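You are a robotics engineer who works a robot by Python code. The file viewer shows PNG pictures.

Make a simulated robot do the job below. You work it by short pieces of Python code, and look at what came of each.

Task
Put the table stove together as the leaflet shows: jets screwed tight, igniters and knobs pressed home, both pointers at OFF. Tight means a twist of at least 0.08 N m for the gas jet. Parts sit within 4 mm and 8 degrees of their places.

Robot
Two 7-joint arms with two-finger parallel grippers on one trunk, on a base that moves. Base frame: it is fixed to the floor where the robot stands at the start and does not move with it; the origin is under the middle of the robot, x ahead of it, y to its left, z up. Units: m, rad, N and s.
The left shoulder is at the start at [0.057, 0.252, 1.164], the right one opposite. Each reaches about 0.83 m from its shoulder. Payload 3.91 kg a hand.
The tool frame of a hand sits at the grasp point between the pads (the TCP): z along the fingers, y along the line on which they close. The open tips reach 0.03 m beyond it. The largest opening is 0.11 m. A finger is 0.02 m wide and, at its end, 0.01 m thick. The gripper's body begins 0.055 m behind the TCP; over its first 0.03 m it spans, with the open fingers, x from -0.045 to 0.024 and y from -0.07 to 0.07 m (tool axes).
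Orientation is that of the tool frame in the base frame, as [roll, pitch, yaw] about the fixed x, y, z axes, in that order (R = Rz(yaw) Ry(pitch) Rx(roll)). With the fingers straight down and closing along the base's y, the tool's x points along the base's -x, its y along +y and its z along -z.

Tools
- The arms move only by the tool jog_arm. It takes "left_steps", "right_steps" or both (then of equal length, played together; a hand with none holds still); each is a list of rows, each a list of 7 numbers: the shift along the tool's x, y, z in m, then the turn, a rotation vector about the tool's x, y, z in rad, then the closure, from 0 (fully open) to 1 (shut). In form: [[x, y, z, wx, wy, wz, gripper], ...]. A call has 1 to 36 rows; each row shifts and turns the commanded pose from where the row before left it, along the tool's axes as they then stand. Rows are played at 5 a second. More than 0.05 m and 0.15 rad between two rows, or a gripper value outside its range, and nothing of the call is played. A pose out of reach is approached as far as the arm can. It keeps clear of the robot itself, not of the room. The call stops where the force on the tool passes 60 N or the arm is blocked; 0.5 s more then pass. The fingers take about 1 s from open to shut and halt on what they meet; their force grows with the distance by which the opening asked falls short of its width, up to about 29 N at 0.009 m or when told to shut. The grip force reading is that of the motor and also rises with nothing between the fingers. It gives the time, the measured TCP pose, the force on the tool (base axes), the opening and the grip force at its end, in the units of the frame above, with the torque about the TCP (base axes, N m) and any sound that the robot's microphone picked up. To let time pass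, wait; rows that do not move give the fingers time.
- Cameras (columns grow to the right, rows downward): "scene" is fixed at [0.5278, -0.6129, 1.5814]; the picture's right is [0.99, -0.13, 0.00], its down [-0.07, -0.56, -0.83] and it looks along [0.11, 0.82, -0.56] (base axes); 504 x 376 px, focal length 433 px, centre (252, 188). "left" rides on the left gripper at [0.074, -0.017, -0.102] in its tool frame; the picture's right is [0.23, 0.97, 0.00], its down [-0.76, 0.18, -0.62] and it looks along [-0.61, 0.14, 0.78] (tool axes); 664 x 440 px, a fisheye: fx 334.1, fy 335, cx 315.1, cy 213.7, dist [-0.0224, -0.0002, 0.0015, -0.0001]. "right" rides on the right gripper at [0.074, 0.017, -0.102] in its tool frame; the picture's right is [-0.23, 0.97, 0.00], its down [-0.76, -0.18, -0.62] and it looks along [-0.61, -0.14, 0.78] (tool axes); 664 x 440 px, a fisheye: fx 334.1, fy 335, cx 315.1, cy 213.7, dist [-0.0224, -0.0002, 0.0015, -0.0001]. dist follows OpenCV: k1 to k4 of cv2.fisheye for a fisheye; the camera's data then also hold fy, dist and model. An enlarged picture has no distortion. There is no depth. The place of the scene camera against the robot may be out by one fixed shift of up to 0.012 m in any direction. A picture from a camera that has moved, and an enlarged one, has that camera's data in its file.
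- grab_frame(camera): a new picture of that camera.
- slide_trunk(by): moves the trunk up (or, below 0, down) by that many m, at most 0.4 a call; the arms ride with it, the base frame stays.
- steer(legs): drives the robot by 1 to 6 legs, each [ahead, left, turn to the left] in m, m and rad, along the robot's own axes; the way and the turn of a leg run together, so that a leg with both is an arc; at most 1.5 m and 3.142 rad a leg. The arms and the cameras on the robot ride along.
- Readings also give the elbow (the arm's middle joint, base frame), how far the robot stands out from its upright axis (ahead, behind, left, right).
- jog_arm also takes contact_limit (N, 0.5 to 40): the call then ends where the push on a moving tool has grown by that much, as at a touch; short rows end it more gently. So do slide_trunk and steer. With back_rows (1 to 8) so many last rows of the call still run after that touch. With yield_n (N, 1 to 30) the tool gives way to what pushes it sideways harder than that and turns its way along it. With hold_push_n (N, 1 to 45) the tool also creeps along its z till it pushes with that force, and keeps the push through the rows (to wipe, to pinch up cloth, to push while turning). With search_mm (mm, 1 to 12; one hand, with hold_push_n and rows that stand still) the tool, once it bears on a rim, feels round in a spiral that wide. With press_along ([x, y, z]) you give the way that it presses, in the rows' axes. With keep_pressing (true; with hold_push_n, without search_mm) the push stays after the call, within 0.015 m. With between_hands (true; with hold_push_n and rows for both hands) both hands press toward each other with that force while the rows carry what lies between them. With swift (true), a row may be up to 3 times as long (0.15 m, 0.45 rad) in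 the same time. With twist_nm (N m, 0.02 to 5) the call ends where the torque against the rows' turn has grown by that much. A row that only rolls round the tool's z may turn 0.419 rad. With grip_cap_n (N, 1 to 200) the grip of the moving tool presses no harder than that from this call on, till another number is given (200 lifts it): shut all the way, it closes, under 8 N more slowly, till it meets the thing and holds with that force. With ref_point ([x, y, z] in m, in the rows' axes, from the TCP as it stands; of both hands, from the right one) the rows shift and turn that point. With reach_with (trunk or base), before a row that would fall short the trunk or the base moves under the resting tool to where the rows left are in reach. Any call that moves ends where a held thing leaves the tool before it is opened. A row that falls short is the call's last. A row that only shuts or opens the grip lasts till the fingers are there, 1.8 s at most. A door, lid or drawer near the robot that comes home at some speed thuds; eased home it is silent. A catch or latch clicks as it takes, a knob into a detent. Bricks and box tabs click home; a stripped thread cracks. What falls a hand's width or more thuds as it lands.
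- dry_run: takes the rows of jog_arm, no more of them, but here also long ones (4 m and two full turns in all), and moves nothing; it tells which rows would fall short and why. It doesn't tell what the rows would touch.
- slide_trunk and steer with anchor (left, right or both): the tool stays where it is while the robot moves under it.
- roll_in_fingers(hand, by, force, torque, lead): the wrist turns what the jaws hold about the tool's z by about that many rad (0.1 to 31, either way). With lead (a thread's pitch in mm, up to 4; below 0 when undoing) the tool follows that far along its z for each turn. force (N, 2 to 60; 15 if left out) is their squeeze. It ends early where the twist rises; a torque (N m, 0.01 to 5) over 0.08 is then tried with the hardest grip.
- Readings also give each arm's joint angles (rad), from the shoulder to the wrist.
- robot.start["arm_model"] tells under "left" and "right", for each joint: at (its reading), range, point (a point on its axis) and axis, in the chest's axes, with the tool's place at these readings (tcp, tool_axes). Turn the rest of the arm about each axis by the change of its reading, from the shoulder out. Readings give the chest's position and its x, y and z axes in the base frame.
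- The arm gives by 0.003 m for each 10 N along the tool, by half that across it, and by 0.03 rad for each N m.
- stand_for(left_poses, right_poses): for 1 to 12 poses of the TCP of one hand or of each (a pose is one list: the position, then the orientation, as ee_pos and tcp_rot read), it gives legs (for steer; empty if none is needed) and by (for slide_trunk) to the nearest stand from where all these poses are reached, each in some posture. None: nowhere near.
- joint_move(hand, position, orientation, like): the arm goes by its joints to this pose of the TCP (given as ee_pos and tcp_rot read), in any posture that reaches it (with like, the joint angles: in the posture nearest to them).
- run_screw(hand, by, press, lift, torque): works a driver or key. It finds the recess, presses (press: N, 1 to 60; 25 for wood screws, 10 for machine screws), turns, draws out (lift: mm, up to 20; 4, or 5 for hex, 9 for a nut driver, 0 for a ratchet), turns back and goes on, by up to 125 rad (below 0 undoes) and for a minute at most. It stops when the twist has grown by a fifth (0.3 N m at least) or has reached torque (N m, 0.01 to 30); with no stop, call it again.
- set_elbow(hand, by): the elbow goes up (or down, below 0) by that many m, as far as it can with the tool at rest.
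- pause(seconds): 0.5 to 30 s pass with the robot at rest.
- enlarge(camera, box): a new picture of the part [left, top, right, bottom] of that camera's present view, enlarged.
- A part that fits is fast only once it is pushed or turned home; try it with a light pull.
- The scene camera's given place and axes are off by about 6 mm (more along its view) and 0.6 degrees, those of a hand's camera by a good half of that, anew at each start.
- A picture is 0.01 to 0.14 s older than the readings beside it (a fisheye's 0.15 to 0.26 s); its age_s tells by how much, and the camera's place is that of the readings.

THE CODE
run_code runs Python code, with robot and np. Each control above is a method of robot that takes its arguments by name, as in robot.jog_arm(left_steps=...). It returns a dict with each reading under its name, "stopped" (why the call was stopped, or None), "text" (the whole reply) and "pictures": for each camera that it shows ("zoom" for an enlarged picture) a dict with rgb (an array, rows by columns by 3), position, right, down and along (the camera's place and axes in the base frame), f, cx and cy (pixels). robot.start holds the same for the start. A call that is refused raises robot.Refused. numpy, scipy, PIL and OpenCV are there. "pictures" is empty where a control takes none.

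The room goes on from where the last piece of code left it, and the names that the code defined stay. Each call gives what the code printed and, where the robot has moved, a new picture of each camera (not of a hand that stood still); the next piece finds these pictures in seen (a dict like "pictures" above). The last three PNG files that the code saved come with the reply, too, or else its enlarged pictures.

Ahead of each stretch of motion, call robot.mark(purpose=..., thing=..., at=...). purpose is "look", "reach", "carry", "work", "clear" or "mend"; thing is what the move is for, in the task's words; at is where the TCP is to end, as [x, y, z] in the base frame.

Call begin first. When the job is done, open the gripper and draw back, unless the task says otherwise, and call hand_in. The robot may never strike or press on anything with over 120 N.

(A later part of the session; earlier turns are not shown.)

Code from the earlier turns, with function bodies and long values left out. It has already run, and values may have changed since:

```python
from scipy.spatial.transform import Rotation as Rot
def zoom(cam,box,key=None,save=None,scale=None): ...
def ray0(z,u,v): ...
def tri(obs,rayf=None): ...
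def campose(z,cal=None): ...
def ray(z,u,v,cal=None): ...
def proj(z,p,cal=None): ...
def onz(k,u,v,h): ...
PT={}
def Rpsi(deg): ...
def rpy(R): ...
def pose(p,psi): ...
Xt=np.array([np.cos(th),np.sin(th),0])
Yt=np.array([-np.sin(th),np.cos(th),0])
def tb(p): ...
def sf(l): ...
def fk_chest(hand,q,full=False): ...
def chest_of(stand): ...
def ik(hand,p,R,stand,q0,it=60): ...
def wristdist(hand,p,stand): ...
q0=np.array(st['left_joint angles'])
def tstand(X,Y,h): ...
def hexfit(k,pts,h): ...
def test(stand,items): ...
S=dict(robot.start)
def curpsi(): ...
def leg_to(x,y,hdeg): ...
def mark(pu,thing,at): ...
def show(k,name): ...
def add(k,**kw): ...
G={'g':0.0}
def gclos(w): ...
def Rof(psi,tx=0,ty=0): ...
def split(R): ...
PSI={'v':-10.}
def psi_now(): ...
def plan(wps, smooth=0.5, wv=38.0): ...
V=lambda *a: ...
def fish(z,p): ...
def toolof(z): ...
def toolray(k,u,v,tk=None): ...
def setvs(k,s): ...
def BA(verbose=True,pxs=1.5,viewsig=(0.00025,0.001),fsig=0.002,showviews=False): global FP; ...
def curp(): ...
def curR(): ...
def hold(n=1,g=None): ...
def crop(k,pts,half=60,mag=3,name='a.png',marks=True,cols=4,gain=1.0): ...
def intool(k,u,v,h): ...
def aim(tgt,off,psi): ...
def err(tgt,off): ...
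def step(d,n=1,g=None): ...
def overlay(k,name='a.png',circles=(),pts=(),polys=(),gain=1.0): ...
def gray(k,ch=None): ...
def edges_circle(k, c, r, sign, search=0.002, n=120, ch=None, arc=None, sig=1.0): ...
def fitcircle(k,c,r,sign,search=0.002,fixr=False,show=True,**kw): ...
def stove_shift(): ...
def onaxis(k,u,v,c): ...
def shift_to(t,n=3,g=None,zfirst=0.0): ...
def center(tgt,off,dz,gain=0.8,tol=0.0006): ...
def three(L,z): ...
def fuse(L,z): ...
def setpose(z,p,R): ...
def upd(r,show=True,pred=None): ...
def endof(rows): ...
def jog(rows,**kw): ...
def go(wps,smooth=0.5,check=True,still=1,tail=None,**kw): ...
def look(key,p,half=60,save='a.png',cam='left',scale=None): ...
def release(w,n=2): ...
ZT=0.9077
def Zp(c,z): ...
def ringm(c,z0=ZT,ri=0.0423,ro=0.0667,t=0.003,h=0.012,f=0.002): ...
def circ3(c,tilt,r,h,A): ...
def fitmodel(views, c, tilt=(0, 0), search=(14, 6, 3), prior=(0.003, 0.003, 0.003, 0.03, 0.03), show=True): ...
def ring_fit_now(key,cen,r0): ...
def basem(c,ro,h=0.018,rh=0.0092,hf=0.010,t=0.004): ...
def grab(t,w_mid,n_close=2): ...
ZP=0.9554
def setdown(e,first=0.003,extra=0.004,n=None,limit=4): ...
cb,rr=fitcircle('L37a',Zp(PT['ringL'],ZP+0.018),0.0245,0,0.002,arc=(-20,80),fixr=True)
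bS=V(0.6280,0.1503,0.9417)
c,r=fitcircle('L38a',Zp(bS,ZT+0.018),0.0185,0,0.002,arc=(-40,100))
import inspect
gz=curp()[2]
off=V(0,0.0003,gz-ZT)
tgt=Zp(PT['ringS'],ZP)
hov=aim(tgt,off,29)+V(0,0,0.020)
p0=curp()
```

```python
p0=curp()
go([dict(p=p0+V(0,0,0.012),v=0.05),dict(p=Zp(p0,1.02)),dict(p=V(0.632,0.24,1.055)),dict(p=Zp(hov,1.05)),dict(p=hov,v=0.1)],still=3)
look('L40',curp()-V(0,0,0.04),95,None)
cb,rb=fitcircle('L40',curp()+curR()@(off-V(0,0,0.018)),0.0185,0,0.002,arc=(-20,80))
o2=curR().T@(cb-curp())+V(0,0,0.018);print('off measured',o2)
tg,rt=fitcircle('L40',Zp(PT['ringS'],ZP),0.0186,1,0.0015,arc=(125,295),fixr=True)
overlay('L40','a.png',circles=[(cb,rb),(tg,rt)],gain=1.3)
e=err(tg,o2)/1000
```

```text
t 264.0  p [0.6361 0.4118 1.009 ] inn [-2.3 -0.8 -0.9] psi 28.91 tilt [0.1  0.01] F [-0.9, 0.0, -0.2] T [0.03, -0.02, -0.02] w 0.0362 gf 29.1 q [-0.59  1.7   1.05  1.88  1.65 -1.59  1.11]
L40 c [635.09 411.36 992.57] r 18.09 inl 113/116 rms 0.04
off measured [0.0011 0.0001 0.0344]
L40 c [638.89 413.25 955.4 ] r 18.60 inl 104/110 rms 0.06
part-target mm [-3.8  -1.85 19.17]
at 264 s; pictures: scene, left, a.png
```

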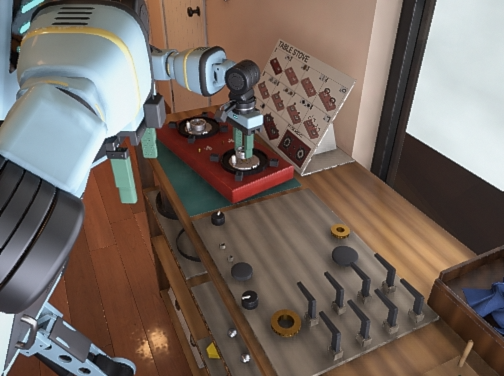

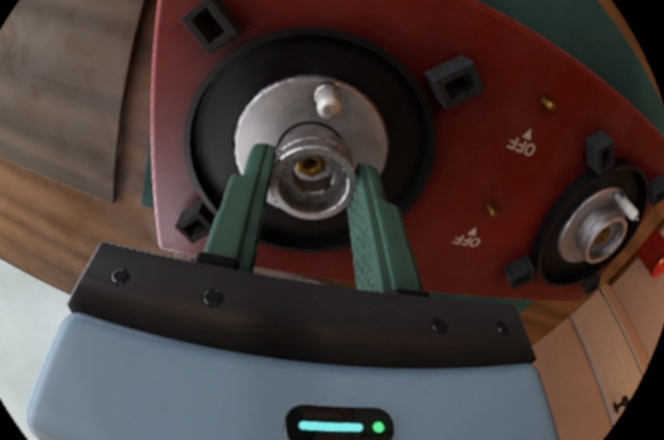

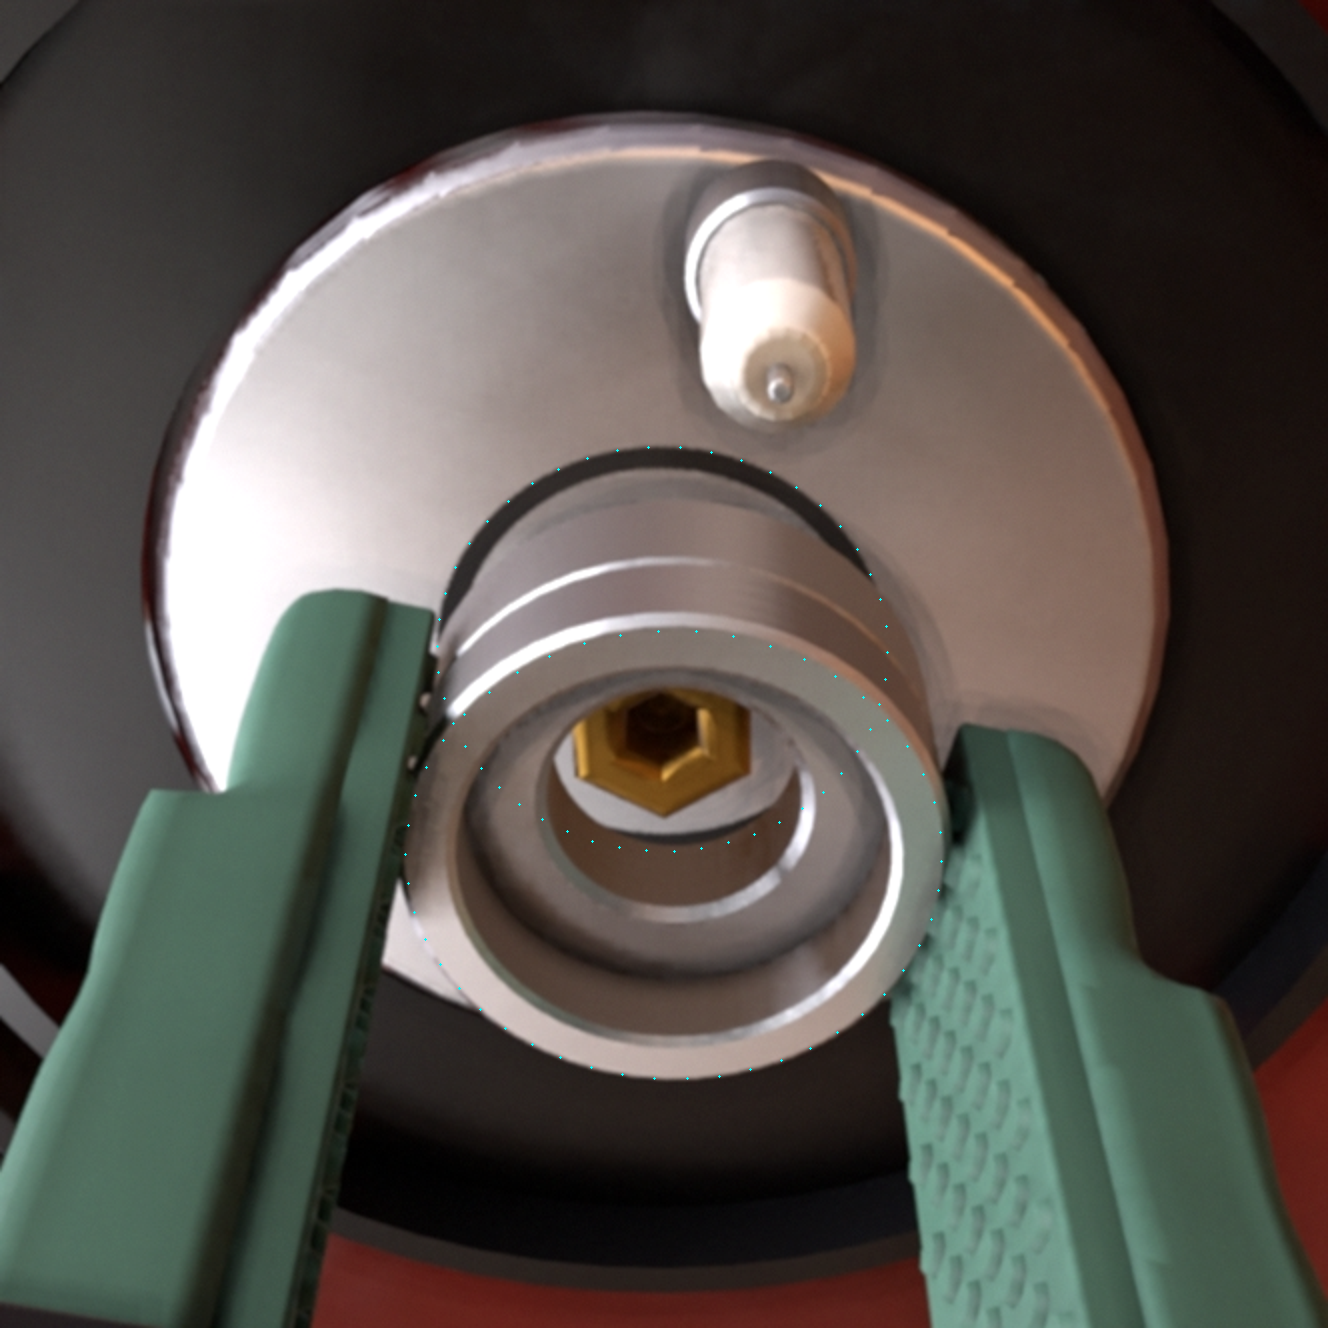

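```python
off=o2
setdown(e)
print(curp()+curR()@off)
```

```text
t 265.7 STOP p [0.6405 0.4132 1.0007] inn None psi 28.93 tilt [0.07 0.16] F [-2.5, -1.2, -0.9] T [-0.06, 0.05, 0.0] w 0.0362 gf 28.6 q [-0.6   1.71  1.03  1.86  1.65 -1.57  1.1 ]
    stopped in row 6 (left hand): the force on the tool changed by as much as was asked; the commanded pose now lies on the row's line, as far along as the tool got
[0.6394 0.4128 0.9663]
at 266 s; pictures: scene, left
```

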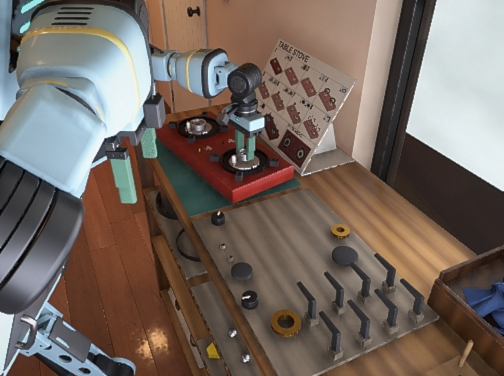

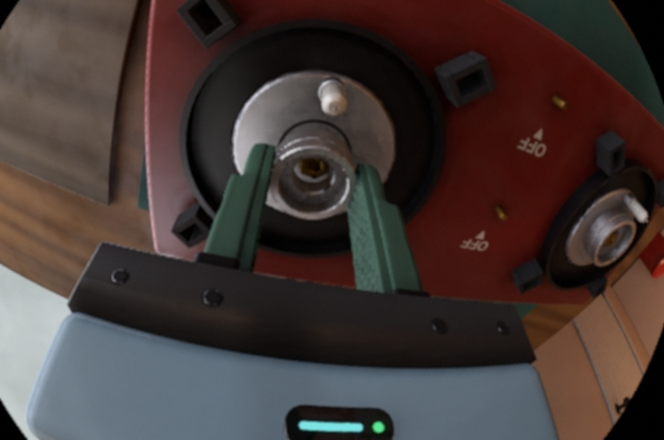

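```python
look('L41',curp()-V(0,0,0.035),95,None)
cb,rb=fitcircle('L41',curp()+curR()@(off-V(0,0,0.018)),0.0185,0,0.002,arc=(-20,80))
o2=curR().T@(cb-curp())+V(0,0,0.018);print('off measured',o2)
tg,rt=fitcircle('L41',Zp(PT['ringS'],ZP),0.0186,1,0.0015,arc=(150,270),fixr=True)
overlay('L41','a.png',circles=[(cb,rb),(tg,rt),(Zp(tg,0.9674),0.007)],gain=1.3)
e=err(tg,o2)/1000
```

```text
L41 c [639.58 412.95 984.26] r 17.84 inl 110/115 rms 0.03
off measured [0.0009 0.0002 0.0344]
L41 c [638.83 412.97 955.4 ] r 18.60 inl 120/120 rms 0.02
part-target mm [ 0.7  -0.   10.86]
at 266 s; pictures: a.png
```

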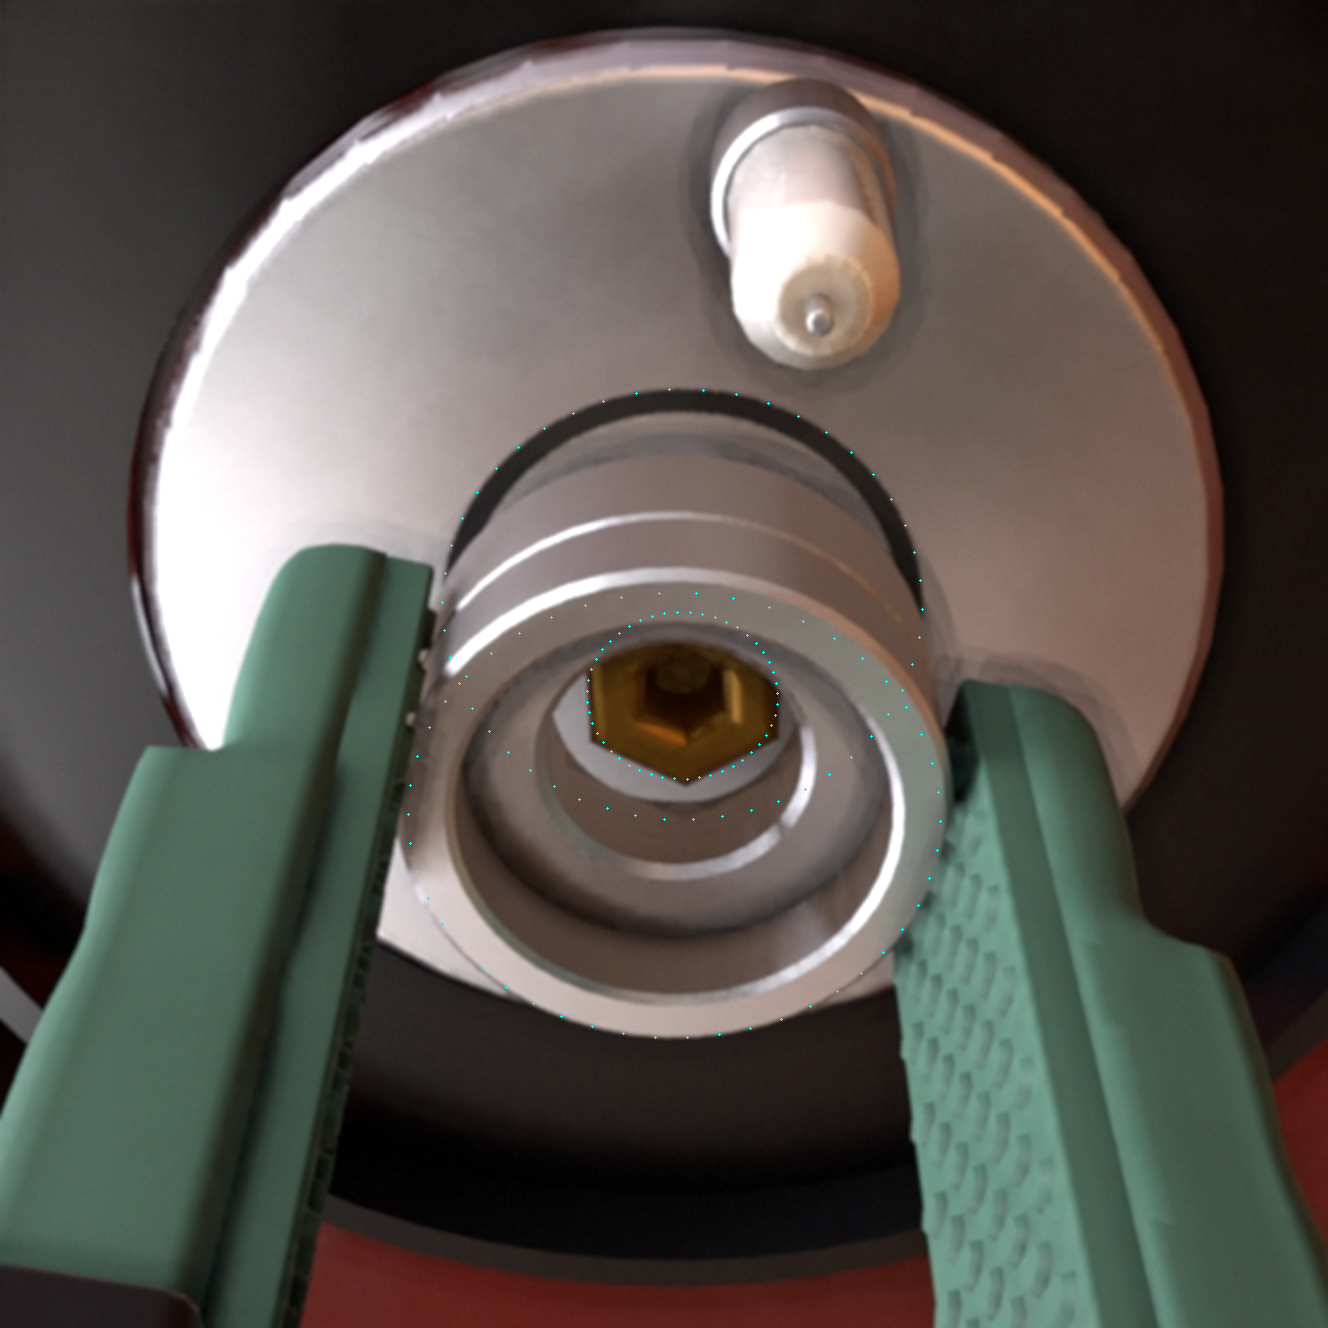

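```python
jog(step([-0.0012,-0.0005,0],1)+step([0,0,-0.015],6),contact_limit=5)
print(curp()+curR()@off)
```

```text
t 267.8 STOP p [0.6399 0.4128 0.9904] inn None psi 28.95 tilt [ 0.16 -0.01] F [1.0, 0.5, -0.1] T [0.01, 0.0, 0.03] w 0.0362 gf 28.5 q [-0.61  1.71  1.02  1.87  1.63 -1.54  1.1 ]
    stopped in row 7 (left hand): the force on the tool changed by as much as was asked; the commanded pose now lies on the row's line, as far along as the tool got
[0.6388 0.4124 0.956 ]
at 268 s; pictures: scene, left
```

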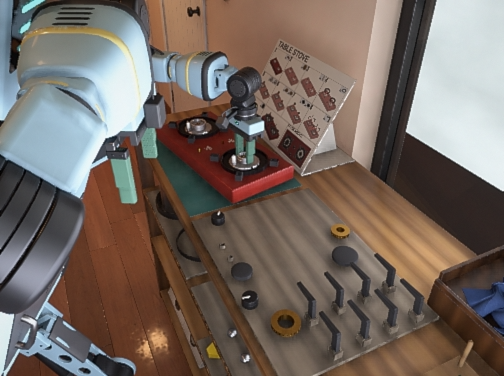

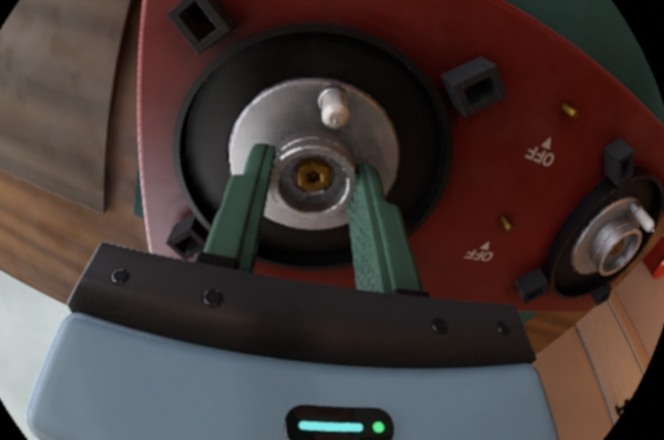

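```python
mark('clear','small burner base',curp()+V(0,0,0.06))
release(0.047,2)
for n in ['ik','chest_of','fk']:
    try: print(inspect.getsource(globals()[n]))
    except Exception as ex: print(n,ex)
print(S['robot x, y, heading'],q0,Xt,Yt)
print({k:v for k,v in S.items() if k not in('text',)})
```

```text
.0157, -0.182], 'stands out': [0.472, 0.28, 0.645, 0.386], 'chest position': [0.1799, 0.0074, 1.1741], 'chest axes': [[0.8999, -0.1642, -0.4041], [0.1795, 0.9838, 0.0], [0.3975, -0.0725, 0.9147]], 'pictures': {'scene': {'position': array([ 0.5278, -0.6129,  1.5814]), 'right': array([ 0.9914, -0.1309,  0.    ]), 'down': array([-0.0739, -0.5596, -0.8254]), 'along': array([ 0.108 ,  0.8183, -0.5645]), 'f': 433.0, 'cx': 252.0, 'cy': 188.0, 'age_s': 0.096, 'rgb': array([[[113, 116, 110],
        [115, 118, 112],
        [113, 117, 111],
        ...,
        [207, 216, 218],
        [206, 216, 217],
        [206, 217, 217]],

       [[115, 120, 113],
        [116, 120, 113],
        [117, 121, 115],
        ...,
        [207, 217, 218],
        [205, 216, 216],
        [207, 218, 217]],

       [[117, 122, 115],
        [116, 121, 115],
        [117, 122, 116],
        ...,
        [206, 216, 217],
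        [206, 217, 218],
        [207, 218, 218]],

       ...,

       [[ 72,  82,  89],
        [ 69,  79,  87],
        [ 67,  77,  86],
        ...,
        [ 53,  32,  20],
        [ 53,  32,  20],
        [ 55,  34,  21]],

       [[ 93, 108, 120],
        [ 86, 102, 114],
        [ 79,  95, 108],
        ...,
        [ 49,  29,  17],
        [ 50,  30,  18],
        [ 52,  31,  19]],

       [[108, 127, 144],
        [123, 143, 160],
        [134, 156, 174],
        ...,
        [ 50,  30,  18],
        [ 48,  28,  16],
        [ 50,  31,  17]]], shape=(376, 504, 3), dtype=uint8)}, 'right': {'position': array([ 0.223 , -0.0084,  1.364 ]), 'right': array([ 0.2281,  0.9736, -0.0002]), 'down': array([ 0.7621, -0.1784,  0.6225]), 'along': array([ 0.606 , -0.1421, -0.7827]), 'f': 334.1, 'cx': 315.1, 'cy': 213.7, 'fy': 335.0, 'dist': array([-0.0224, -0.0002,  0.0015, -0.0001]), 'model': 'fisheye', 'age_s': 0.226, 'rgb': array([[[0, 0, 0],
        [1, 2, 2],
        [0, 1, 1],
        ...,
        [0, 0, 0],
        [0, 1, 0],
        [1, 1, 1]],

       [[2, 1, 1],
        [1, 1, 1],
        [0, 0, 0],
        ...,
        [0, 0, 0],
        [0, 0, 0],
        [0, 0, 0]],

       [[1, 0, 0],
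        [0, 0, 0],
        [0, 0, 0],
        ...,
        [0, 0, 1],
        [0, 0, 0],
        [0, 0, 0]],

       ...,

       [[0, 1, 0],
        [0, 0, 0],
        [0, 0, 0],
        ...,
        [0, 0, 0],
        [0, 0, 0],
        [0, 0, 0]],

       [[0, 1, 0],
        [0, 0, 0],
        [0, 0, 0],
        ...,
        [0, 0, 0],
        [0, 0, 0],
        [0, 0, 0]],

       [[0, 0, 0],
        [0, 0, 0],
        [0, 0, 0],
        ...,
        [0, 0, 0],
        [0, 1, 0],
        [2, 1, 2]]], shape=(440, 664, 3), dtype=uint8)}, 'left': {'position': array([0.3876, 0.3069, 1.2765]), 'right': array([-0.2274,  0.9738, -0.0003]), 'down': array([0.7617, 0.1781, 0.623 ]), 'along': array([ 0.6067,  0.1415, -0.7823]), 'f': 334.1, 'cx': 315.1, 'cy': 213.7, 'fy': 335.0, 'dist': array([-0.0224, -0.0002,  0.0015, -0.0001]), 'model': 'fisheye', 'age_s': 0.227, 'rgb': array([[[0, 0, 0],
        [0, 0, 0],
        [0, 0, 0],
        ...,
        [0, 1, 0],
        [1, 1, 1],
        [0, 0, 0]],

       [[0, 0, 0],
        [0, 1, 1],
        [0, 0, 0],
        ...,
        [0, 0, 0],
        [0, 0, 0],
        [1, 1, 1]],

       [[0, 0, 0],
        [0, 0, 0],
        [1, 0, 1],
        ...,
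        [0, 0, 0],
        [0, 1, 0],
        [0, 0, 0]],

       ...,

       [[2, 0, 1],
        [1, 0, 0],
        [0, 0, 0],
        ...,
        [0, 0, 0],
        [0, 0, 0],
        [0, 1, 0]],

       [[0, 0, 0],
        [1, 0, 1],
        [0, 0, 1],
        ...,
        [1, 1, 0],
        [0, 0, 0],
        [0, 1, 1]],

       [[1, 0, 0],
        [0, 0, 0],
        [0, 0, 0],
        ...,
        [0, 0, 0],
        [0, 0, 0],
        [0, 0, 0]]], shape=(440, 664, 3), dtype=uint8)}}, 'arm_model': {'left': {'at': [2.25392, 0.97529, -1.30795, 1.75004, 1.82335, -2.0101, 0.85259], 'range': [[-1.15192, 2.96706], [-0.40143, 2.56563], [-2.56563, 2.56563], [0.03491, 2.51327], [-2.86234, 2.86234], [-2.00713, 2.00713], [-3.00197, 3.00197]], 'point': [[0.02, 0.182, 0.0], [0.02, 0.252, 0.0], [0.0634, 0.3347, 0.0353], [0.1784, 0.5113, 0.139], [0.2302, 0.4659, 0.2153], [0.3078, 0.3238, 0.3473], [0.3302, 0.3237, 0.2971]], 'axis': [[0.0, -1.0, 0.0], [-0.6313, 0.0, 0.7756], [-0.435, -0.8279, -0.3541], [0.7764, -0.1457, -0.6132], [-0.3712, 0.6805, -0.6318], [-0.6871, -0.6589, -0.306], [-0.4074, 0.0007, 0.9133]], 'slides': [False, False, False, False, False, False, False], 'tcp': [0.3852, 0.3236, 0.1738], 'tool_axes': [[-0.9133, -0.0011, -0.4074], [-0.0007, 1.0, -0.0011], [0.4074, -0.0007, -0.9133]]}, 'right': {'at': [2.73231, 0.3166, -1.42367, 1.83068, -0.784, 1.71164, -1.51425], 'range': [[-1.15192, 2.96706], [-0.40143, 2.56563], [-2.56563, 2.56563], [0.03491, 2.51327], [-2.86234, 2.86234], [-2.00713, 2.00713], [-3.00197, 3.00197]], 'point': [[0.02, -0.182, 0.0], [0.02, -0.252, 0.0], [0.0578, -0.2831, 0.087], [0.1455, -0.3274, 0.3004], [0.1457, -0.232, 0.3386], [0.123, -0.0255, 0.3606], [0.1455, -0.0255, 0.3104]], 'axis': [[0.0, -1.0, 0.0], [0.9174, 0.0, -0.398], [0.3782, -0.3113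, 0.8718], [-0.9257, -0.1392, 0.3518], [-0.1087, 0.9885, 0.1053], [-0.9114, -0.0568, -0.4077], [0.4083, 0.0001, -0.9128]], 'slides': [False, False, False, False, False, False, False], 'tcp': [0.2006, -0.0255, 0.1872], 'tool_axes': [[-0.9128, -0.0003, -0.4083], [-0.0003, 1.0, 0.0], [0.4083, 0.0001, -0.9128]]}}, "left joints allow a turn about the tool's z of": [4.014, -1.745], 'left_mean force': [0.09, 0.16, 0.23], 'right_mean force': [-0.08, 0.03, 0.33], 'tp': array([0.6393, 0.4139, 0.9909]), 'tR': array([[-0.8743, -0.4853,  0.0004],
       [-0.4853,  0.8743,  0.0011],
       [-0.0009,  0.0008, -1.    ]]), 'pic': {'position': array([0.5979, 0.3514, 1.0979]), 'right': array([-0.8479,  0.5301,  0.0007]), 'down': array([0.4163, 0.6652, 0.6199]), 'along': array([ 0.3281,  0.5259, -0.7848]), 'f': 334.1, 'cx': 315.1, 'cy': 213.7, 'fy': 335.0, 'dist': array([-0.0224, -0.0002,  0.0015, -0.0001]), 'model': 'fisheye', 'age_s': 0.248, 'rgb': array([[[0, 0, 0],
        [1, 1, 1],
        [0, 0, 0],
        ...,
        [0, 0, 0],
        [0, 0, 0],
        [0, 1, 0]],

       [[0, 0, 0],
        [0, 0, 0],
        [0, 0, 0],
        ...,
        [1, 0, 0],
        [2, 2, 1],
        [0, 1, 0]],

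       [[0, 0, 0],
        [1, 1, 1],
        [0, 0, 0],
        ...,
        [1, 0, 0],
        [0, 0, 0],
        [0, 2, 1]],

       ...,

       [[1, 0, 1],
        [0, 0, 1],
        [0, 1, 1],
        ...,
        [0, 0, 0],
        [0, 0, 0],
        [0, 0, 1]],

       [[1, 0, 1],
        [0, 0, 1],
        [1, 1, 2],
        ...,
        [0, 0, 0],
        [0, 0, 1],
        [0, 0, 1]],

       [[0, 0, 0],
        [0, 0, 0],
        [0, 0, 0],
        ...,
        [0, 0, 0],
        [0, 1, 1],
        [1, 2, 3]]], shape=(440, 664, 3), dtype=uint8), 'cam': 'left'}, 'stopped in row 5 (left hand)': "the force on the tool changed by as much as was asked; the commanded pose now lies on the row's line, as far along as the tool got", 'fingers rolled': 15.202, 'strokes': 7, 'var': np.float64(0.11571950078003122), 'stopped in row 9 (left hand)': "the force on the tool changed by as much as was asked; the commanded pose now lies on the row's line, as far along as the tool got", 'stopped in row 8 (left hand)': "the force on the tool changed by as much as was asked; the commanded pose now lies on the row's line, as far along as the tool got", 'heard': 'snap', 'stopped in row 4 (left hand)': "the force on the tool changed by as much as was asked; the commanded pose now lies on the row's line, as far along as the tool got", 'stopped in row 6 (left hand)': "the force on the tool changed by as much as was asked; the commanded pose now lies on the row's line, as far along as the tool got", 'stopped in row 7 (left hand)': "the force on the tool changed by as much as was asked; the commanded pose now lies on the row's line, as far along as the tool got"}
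at 269 s; pictures: scene, left
```

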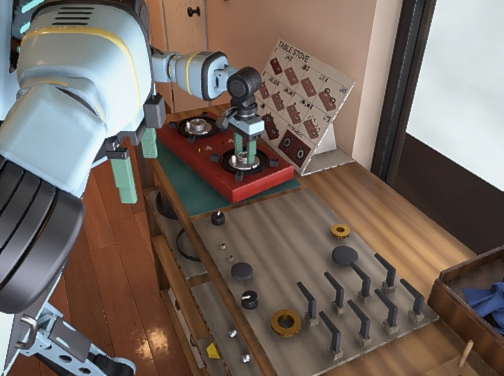

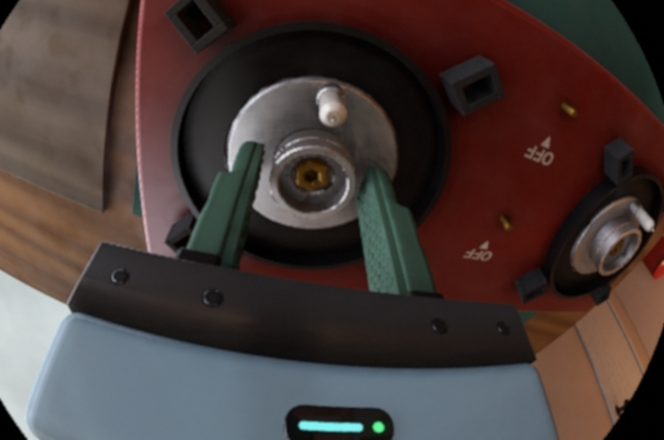

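```python
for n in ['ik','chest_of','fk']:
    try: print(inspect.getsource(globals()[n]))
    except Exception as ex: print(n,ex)
print(S['robot x, y, heading'],q0,Xt,Yt,S['left_joint angles'],S['right_ee_pos'] if 'right_ee_pos' in S else None)
look('L42',curp()-V(0,0,0.025),95,None)
cb,rb=fitcircle('L42',Zp(PT['ringS'],0.9734),0.018,0,0.002,arc=(-40,100))
overlay('L42','a.png',circles=[(cb,rb),(Zp(cb,0.9674),0.007),(Zp(cb,ZP),0.0415)],gain=1.3)
```

```text
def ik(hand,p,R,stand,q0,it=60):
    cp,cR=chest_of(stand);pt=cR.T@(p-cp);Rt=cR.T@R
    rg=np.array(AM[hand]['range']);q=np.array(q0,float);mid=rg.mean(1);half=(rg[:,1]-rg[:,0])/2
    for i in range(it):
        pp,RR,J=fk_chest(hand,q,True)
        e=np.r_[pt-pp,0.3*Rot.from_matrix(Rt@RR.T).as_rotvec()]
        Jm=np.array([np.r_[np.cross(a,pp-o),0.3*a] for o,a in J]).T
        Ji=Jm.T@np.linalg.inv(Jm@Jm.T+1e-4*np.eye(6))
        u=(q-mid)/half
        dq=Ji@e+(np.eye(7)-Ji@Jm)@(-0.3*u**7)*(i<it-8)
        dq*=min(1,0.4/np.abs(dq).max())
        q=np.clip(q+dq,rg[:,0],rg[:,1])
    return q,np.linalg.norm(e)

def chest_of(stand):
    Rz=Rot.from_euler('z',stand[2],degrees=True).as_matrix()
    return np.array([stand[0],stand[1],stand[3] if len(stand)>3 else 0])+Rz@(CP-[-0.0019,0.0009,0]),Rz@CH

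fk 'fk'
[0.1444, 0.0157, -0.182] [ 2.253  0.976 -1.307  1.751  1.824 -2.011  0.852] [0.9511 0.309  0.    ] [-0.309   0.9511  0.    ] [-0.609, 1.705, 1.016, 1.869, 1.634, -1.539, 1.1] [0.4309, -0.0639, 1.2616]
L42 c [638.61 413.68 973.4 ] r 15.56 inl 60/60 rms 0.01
at 269 s; pictures: a.png
```

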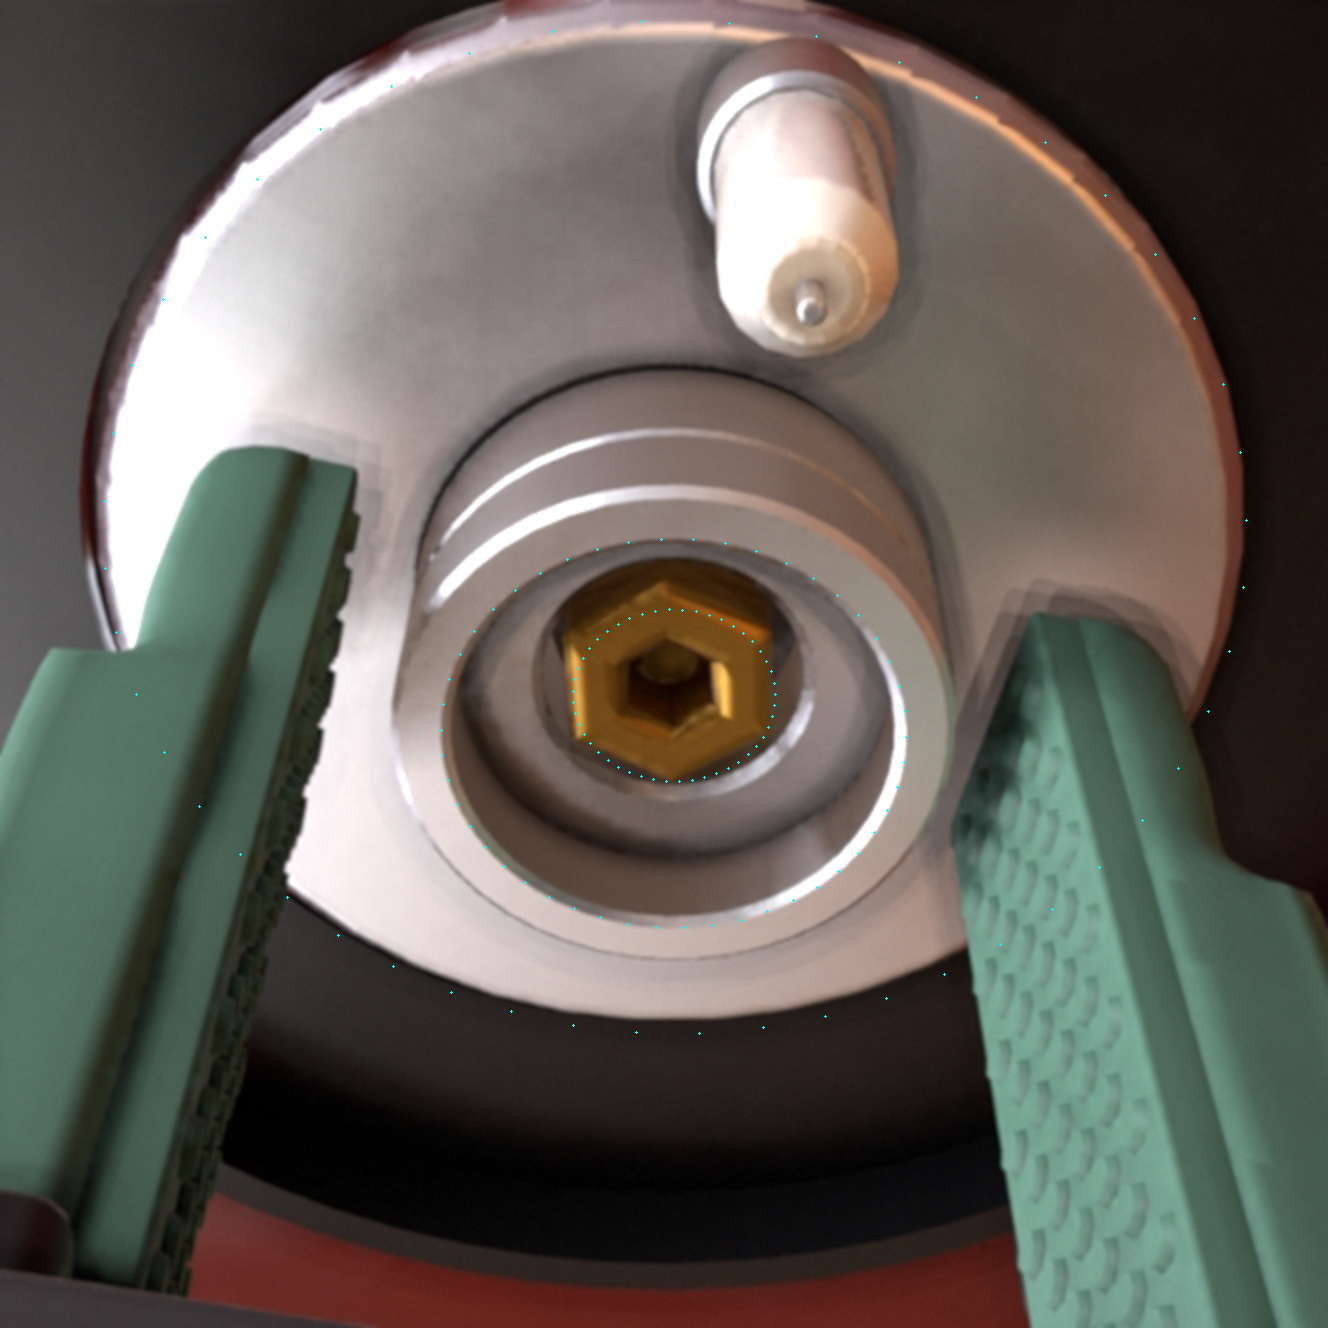

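```python
def show(k,name,gain=1.3):
    overlay(k,name,gain=gain)
show('L22c','a.png');show('L25b','b.png')
zoom('scene',[244,290,328,353],'S20','c.png')
```

```text
at 269 s; pictures: a.png, b.png, c.png
```

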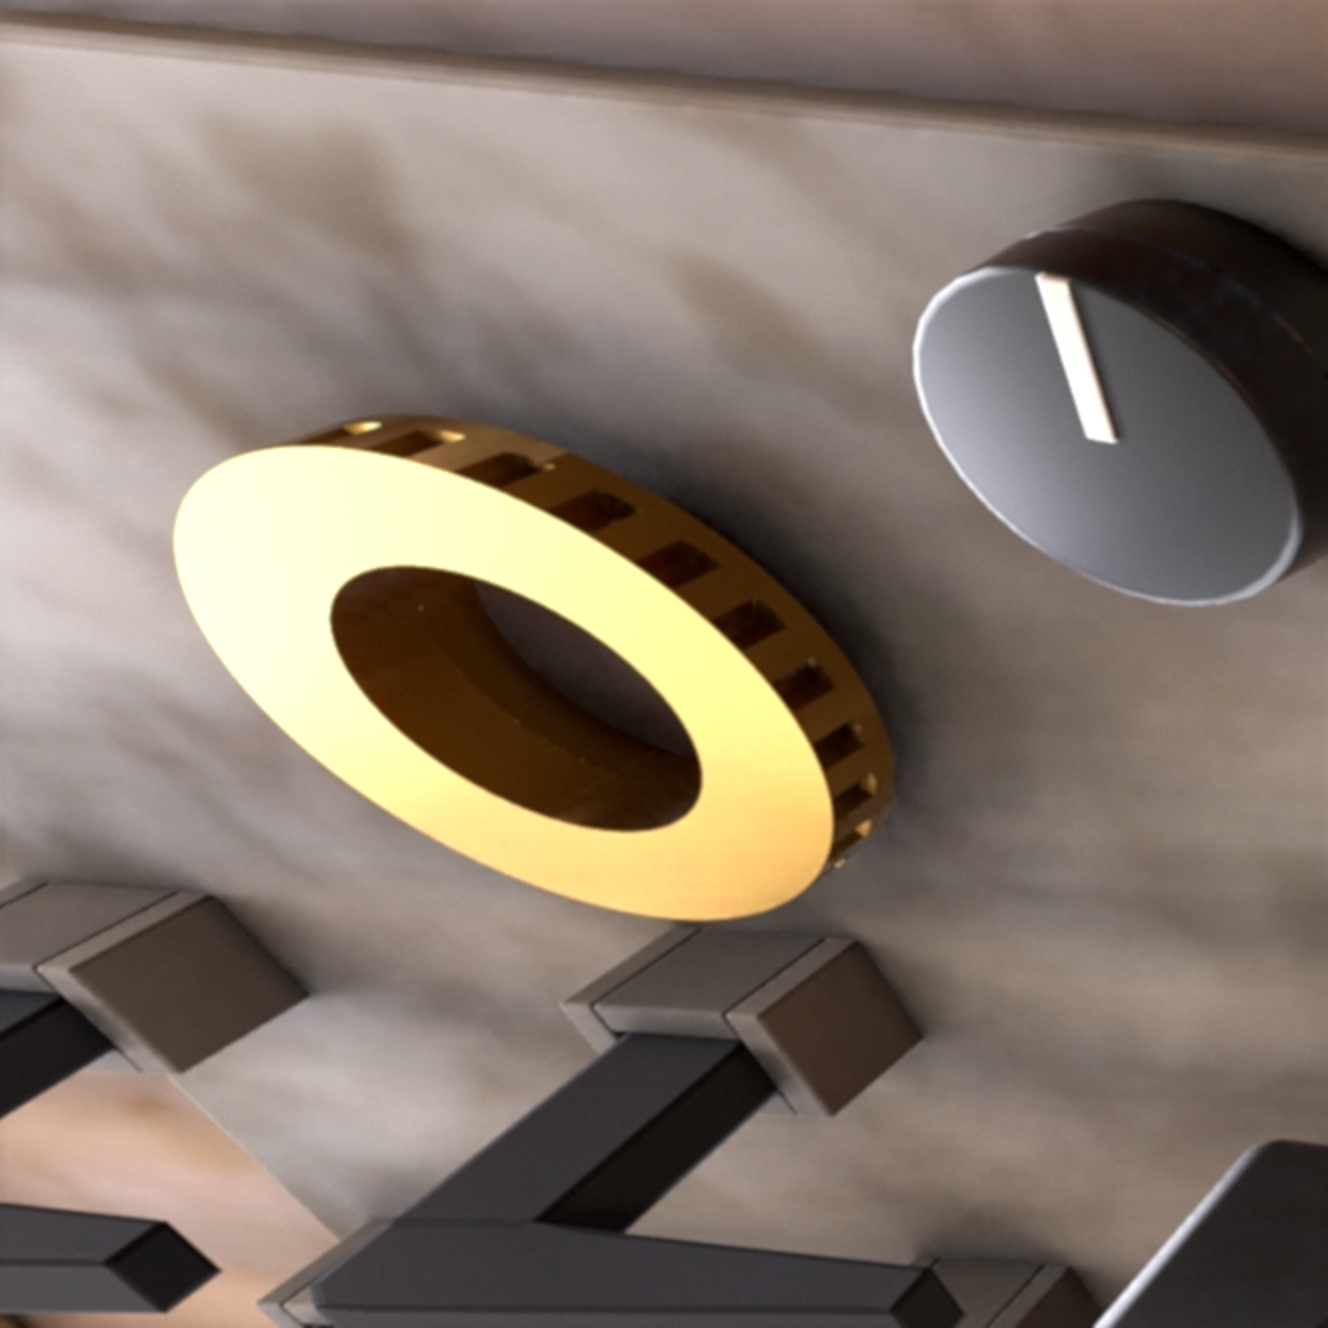

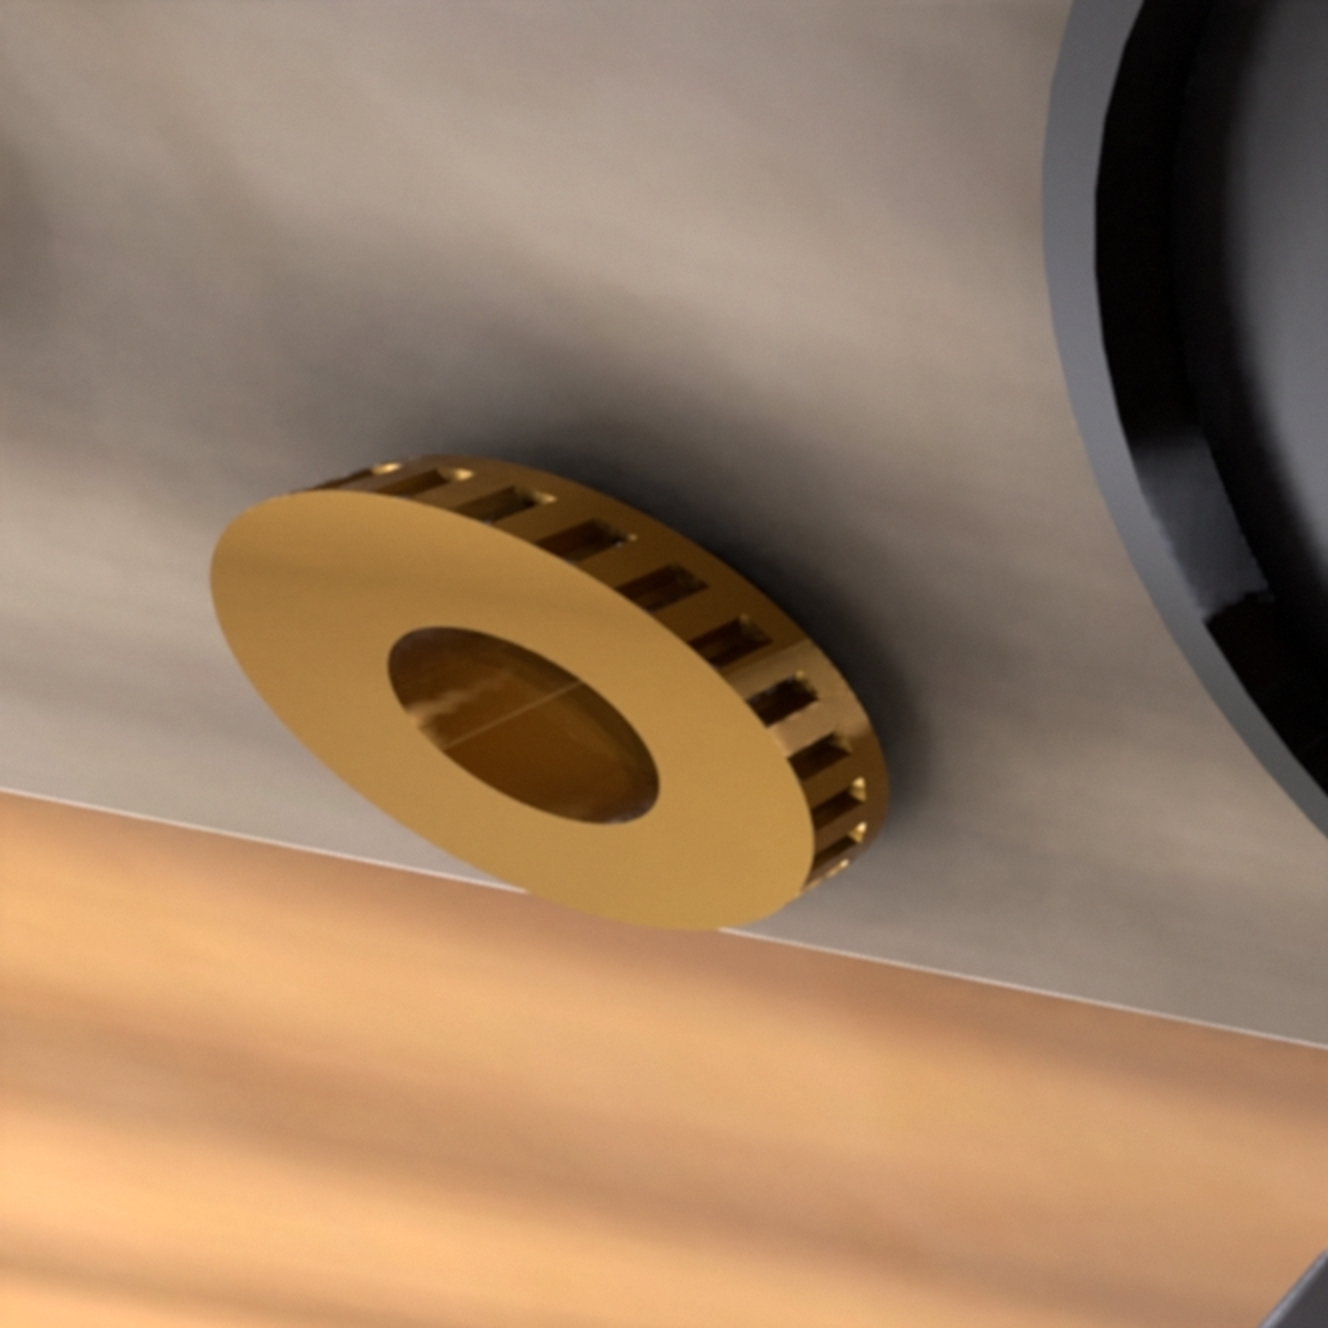

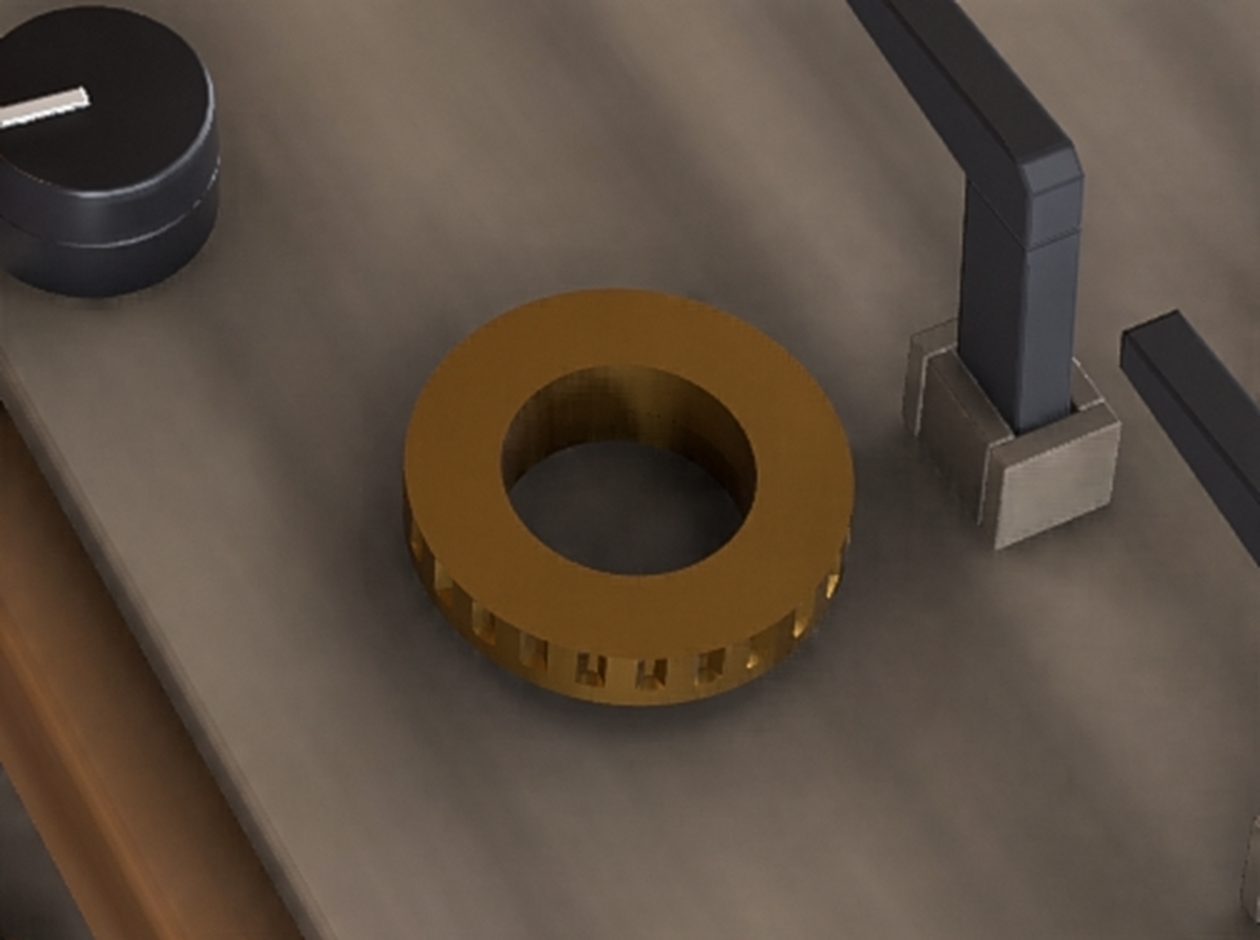

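```python
def dry(wps,smooth=0.5):
    rows,out=plan(wps,smooth)
    # merge rows if too many
    if len(rows)>36:
        p=curp();R=curR();rows2=[];k=int(np.ceil(len(out)/36));idx=list(range(k-1,len(out),k))
        if idx[-1]!=len(out)-1: idx=idx[:35]+[len(out)-1]
        for x in out[idx]:
            Rn=Rof(*x[3:6]); rows2.append([float(a) for a in np.r_[R.T@(x[:3]-p),Rot.from_matrix(R.T@Rn).as_rotvec(),np.clip(x[6],0,1)]]); p=x[:3];R=Rn
        rows=rows2
    d=robot.dry_run(left_steps=rows);print(len(rows),d['text'][:900]);return d
p0=curp()
for psi in (0,18,29):
    print('psi',psi)
    d=dry([dict(p=Zp(p0,1.05)),dict(p=V(0.6558,-0.1113,1.05),psi=psi),dict(p=V(0.6558,-0.1113,0.943))])
print({k:v for k,v in d.items() if k!='text'})
d=dry([dict(p=Zp(p0,1.05)),dict(p=V(0.8321,0.1297,1.05),psi=10),dict(p=V(0.8321,0.1297,0.943))])
d=dry([dict(p=Zp(p0,1.05)),dict(p=V(0.819,0.05,1.05),psi=10),dict(p=V(0.819,0.05,0.940))])
d=dry([dict(p=Zp(p0,1.05)),dict(p=V(0.589,0.033,1.05),psi=10),dict(p=V(0.589,0.033,0.940))])
```

```text
psi 0
20 left hand would fall short: row 12, 13, 14, 15, 16, 17, 19 (row 12: joint 2 at its end (1 is at the shoulder); short by 0.014 m and 0.017 rad; another posture of the arm reaches the last pose; with reach_with the robot looks for a place from which the rows are in reach)
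psi 18
20 left hand would fall short: row 12, 13, 14, 15, 16, 17 (row 12: joint 2 at its end (1 is at the shoulder); short by 0.013 m and 0.0 rad; another posture of the arm reaches the last pose; with reach_with the robot looks for a place from which the rows are in reach)
psi 29
20 left hand would fall short: row 12, 13, 14, 15, 16, 17, 19 (row 12: joint 2 at its end (1 is at the shoulder); short by 0.013 m and 0.0 rad; another posture of the arm reaches the last pose; with reach_with the robot looks for a place from which the rows are in reach)
{'stopped': None, 'left hand would fall short': 'row 12, 13, 14, 15, 16, 17, 19 (row 12: joint 2 at its end (1 is at the shoulder); short by 0.013 m and 0.0 rad; another posture of the arm reaches the last pose; with reach_with the robot looks for a place from which the rows are in reach)', 'pictures': {}}
16 left hand would fall short: row 11, 12, 13 (row 11: joint 2 at its end (1 is at the shoulder); short by 0.015 m and 0.017 rad; another posture of the arm reaches the last pose; with reach_with the robot looks for a place from which the rows are in reach)
17 left hand would fall short: row 11, 12, 13, 14 (row 11: joint 2 at its end (1 is at the shoulder); short by 0.021 m and 0.017 rad; another posture of the arm reaches the last pose; with reach_with the robot looks for a place from which the rows are in reach)
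17 left hand would fall short: row 13, 14 (row 13: joint 2 at its end (1 is at the shoulder); short by 0.006 m and 0.0 rad; another posture of the arm reaches the last pose; with reach_with the robot looks for a place from which the rows are in reach)
at 269 s; pictures: scene
```

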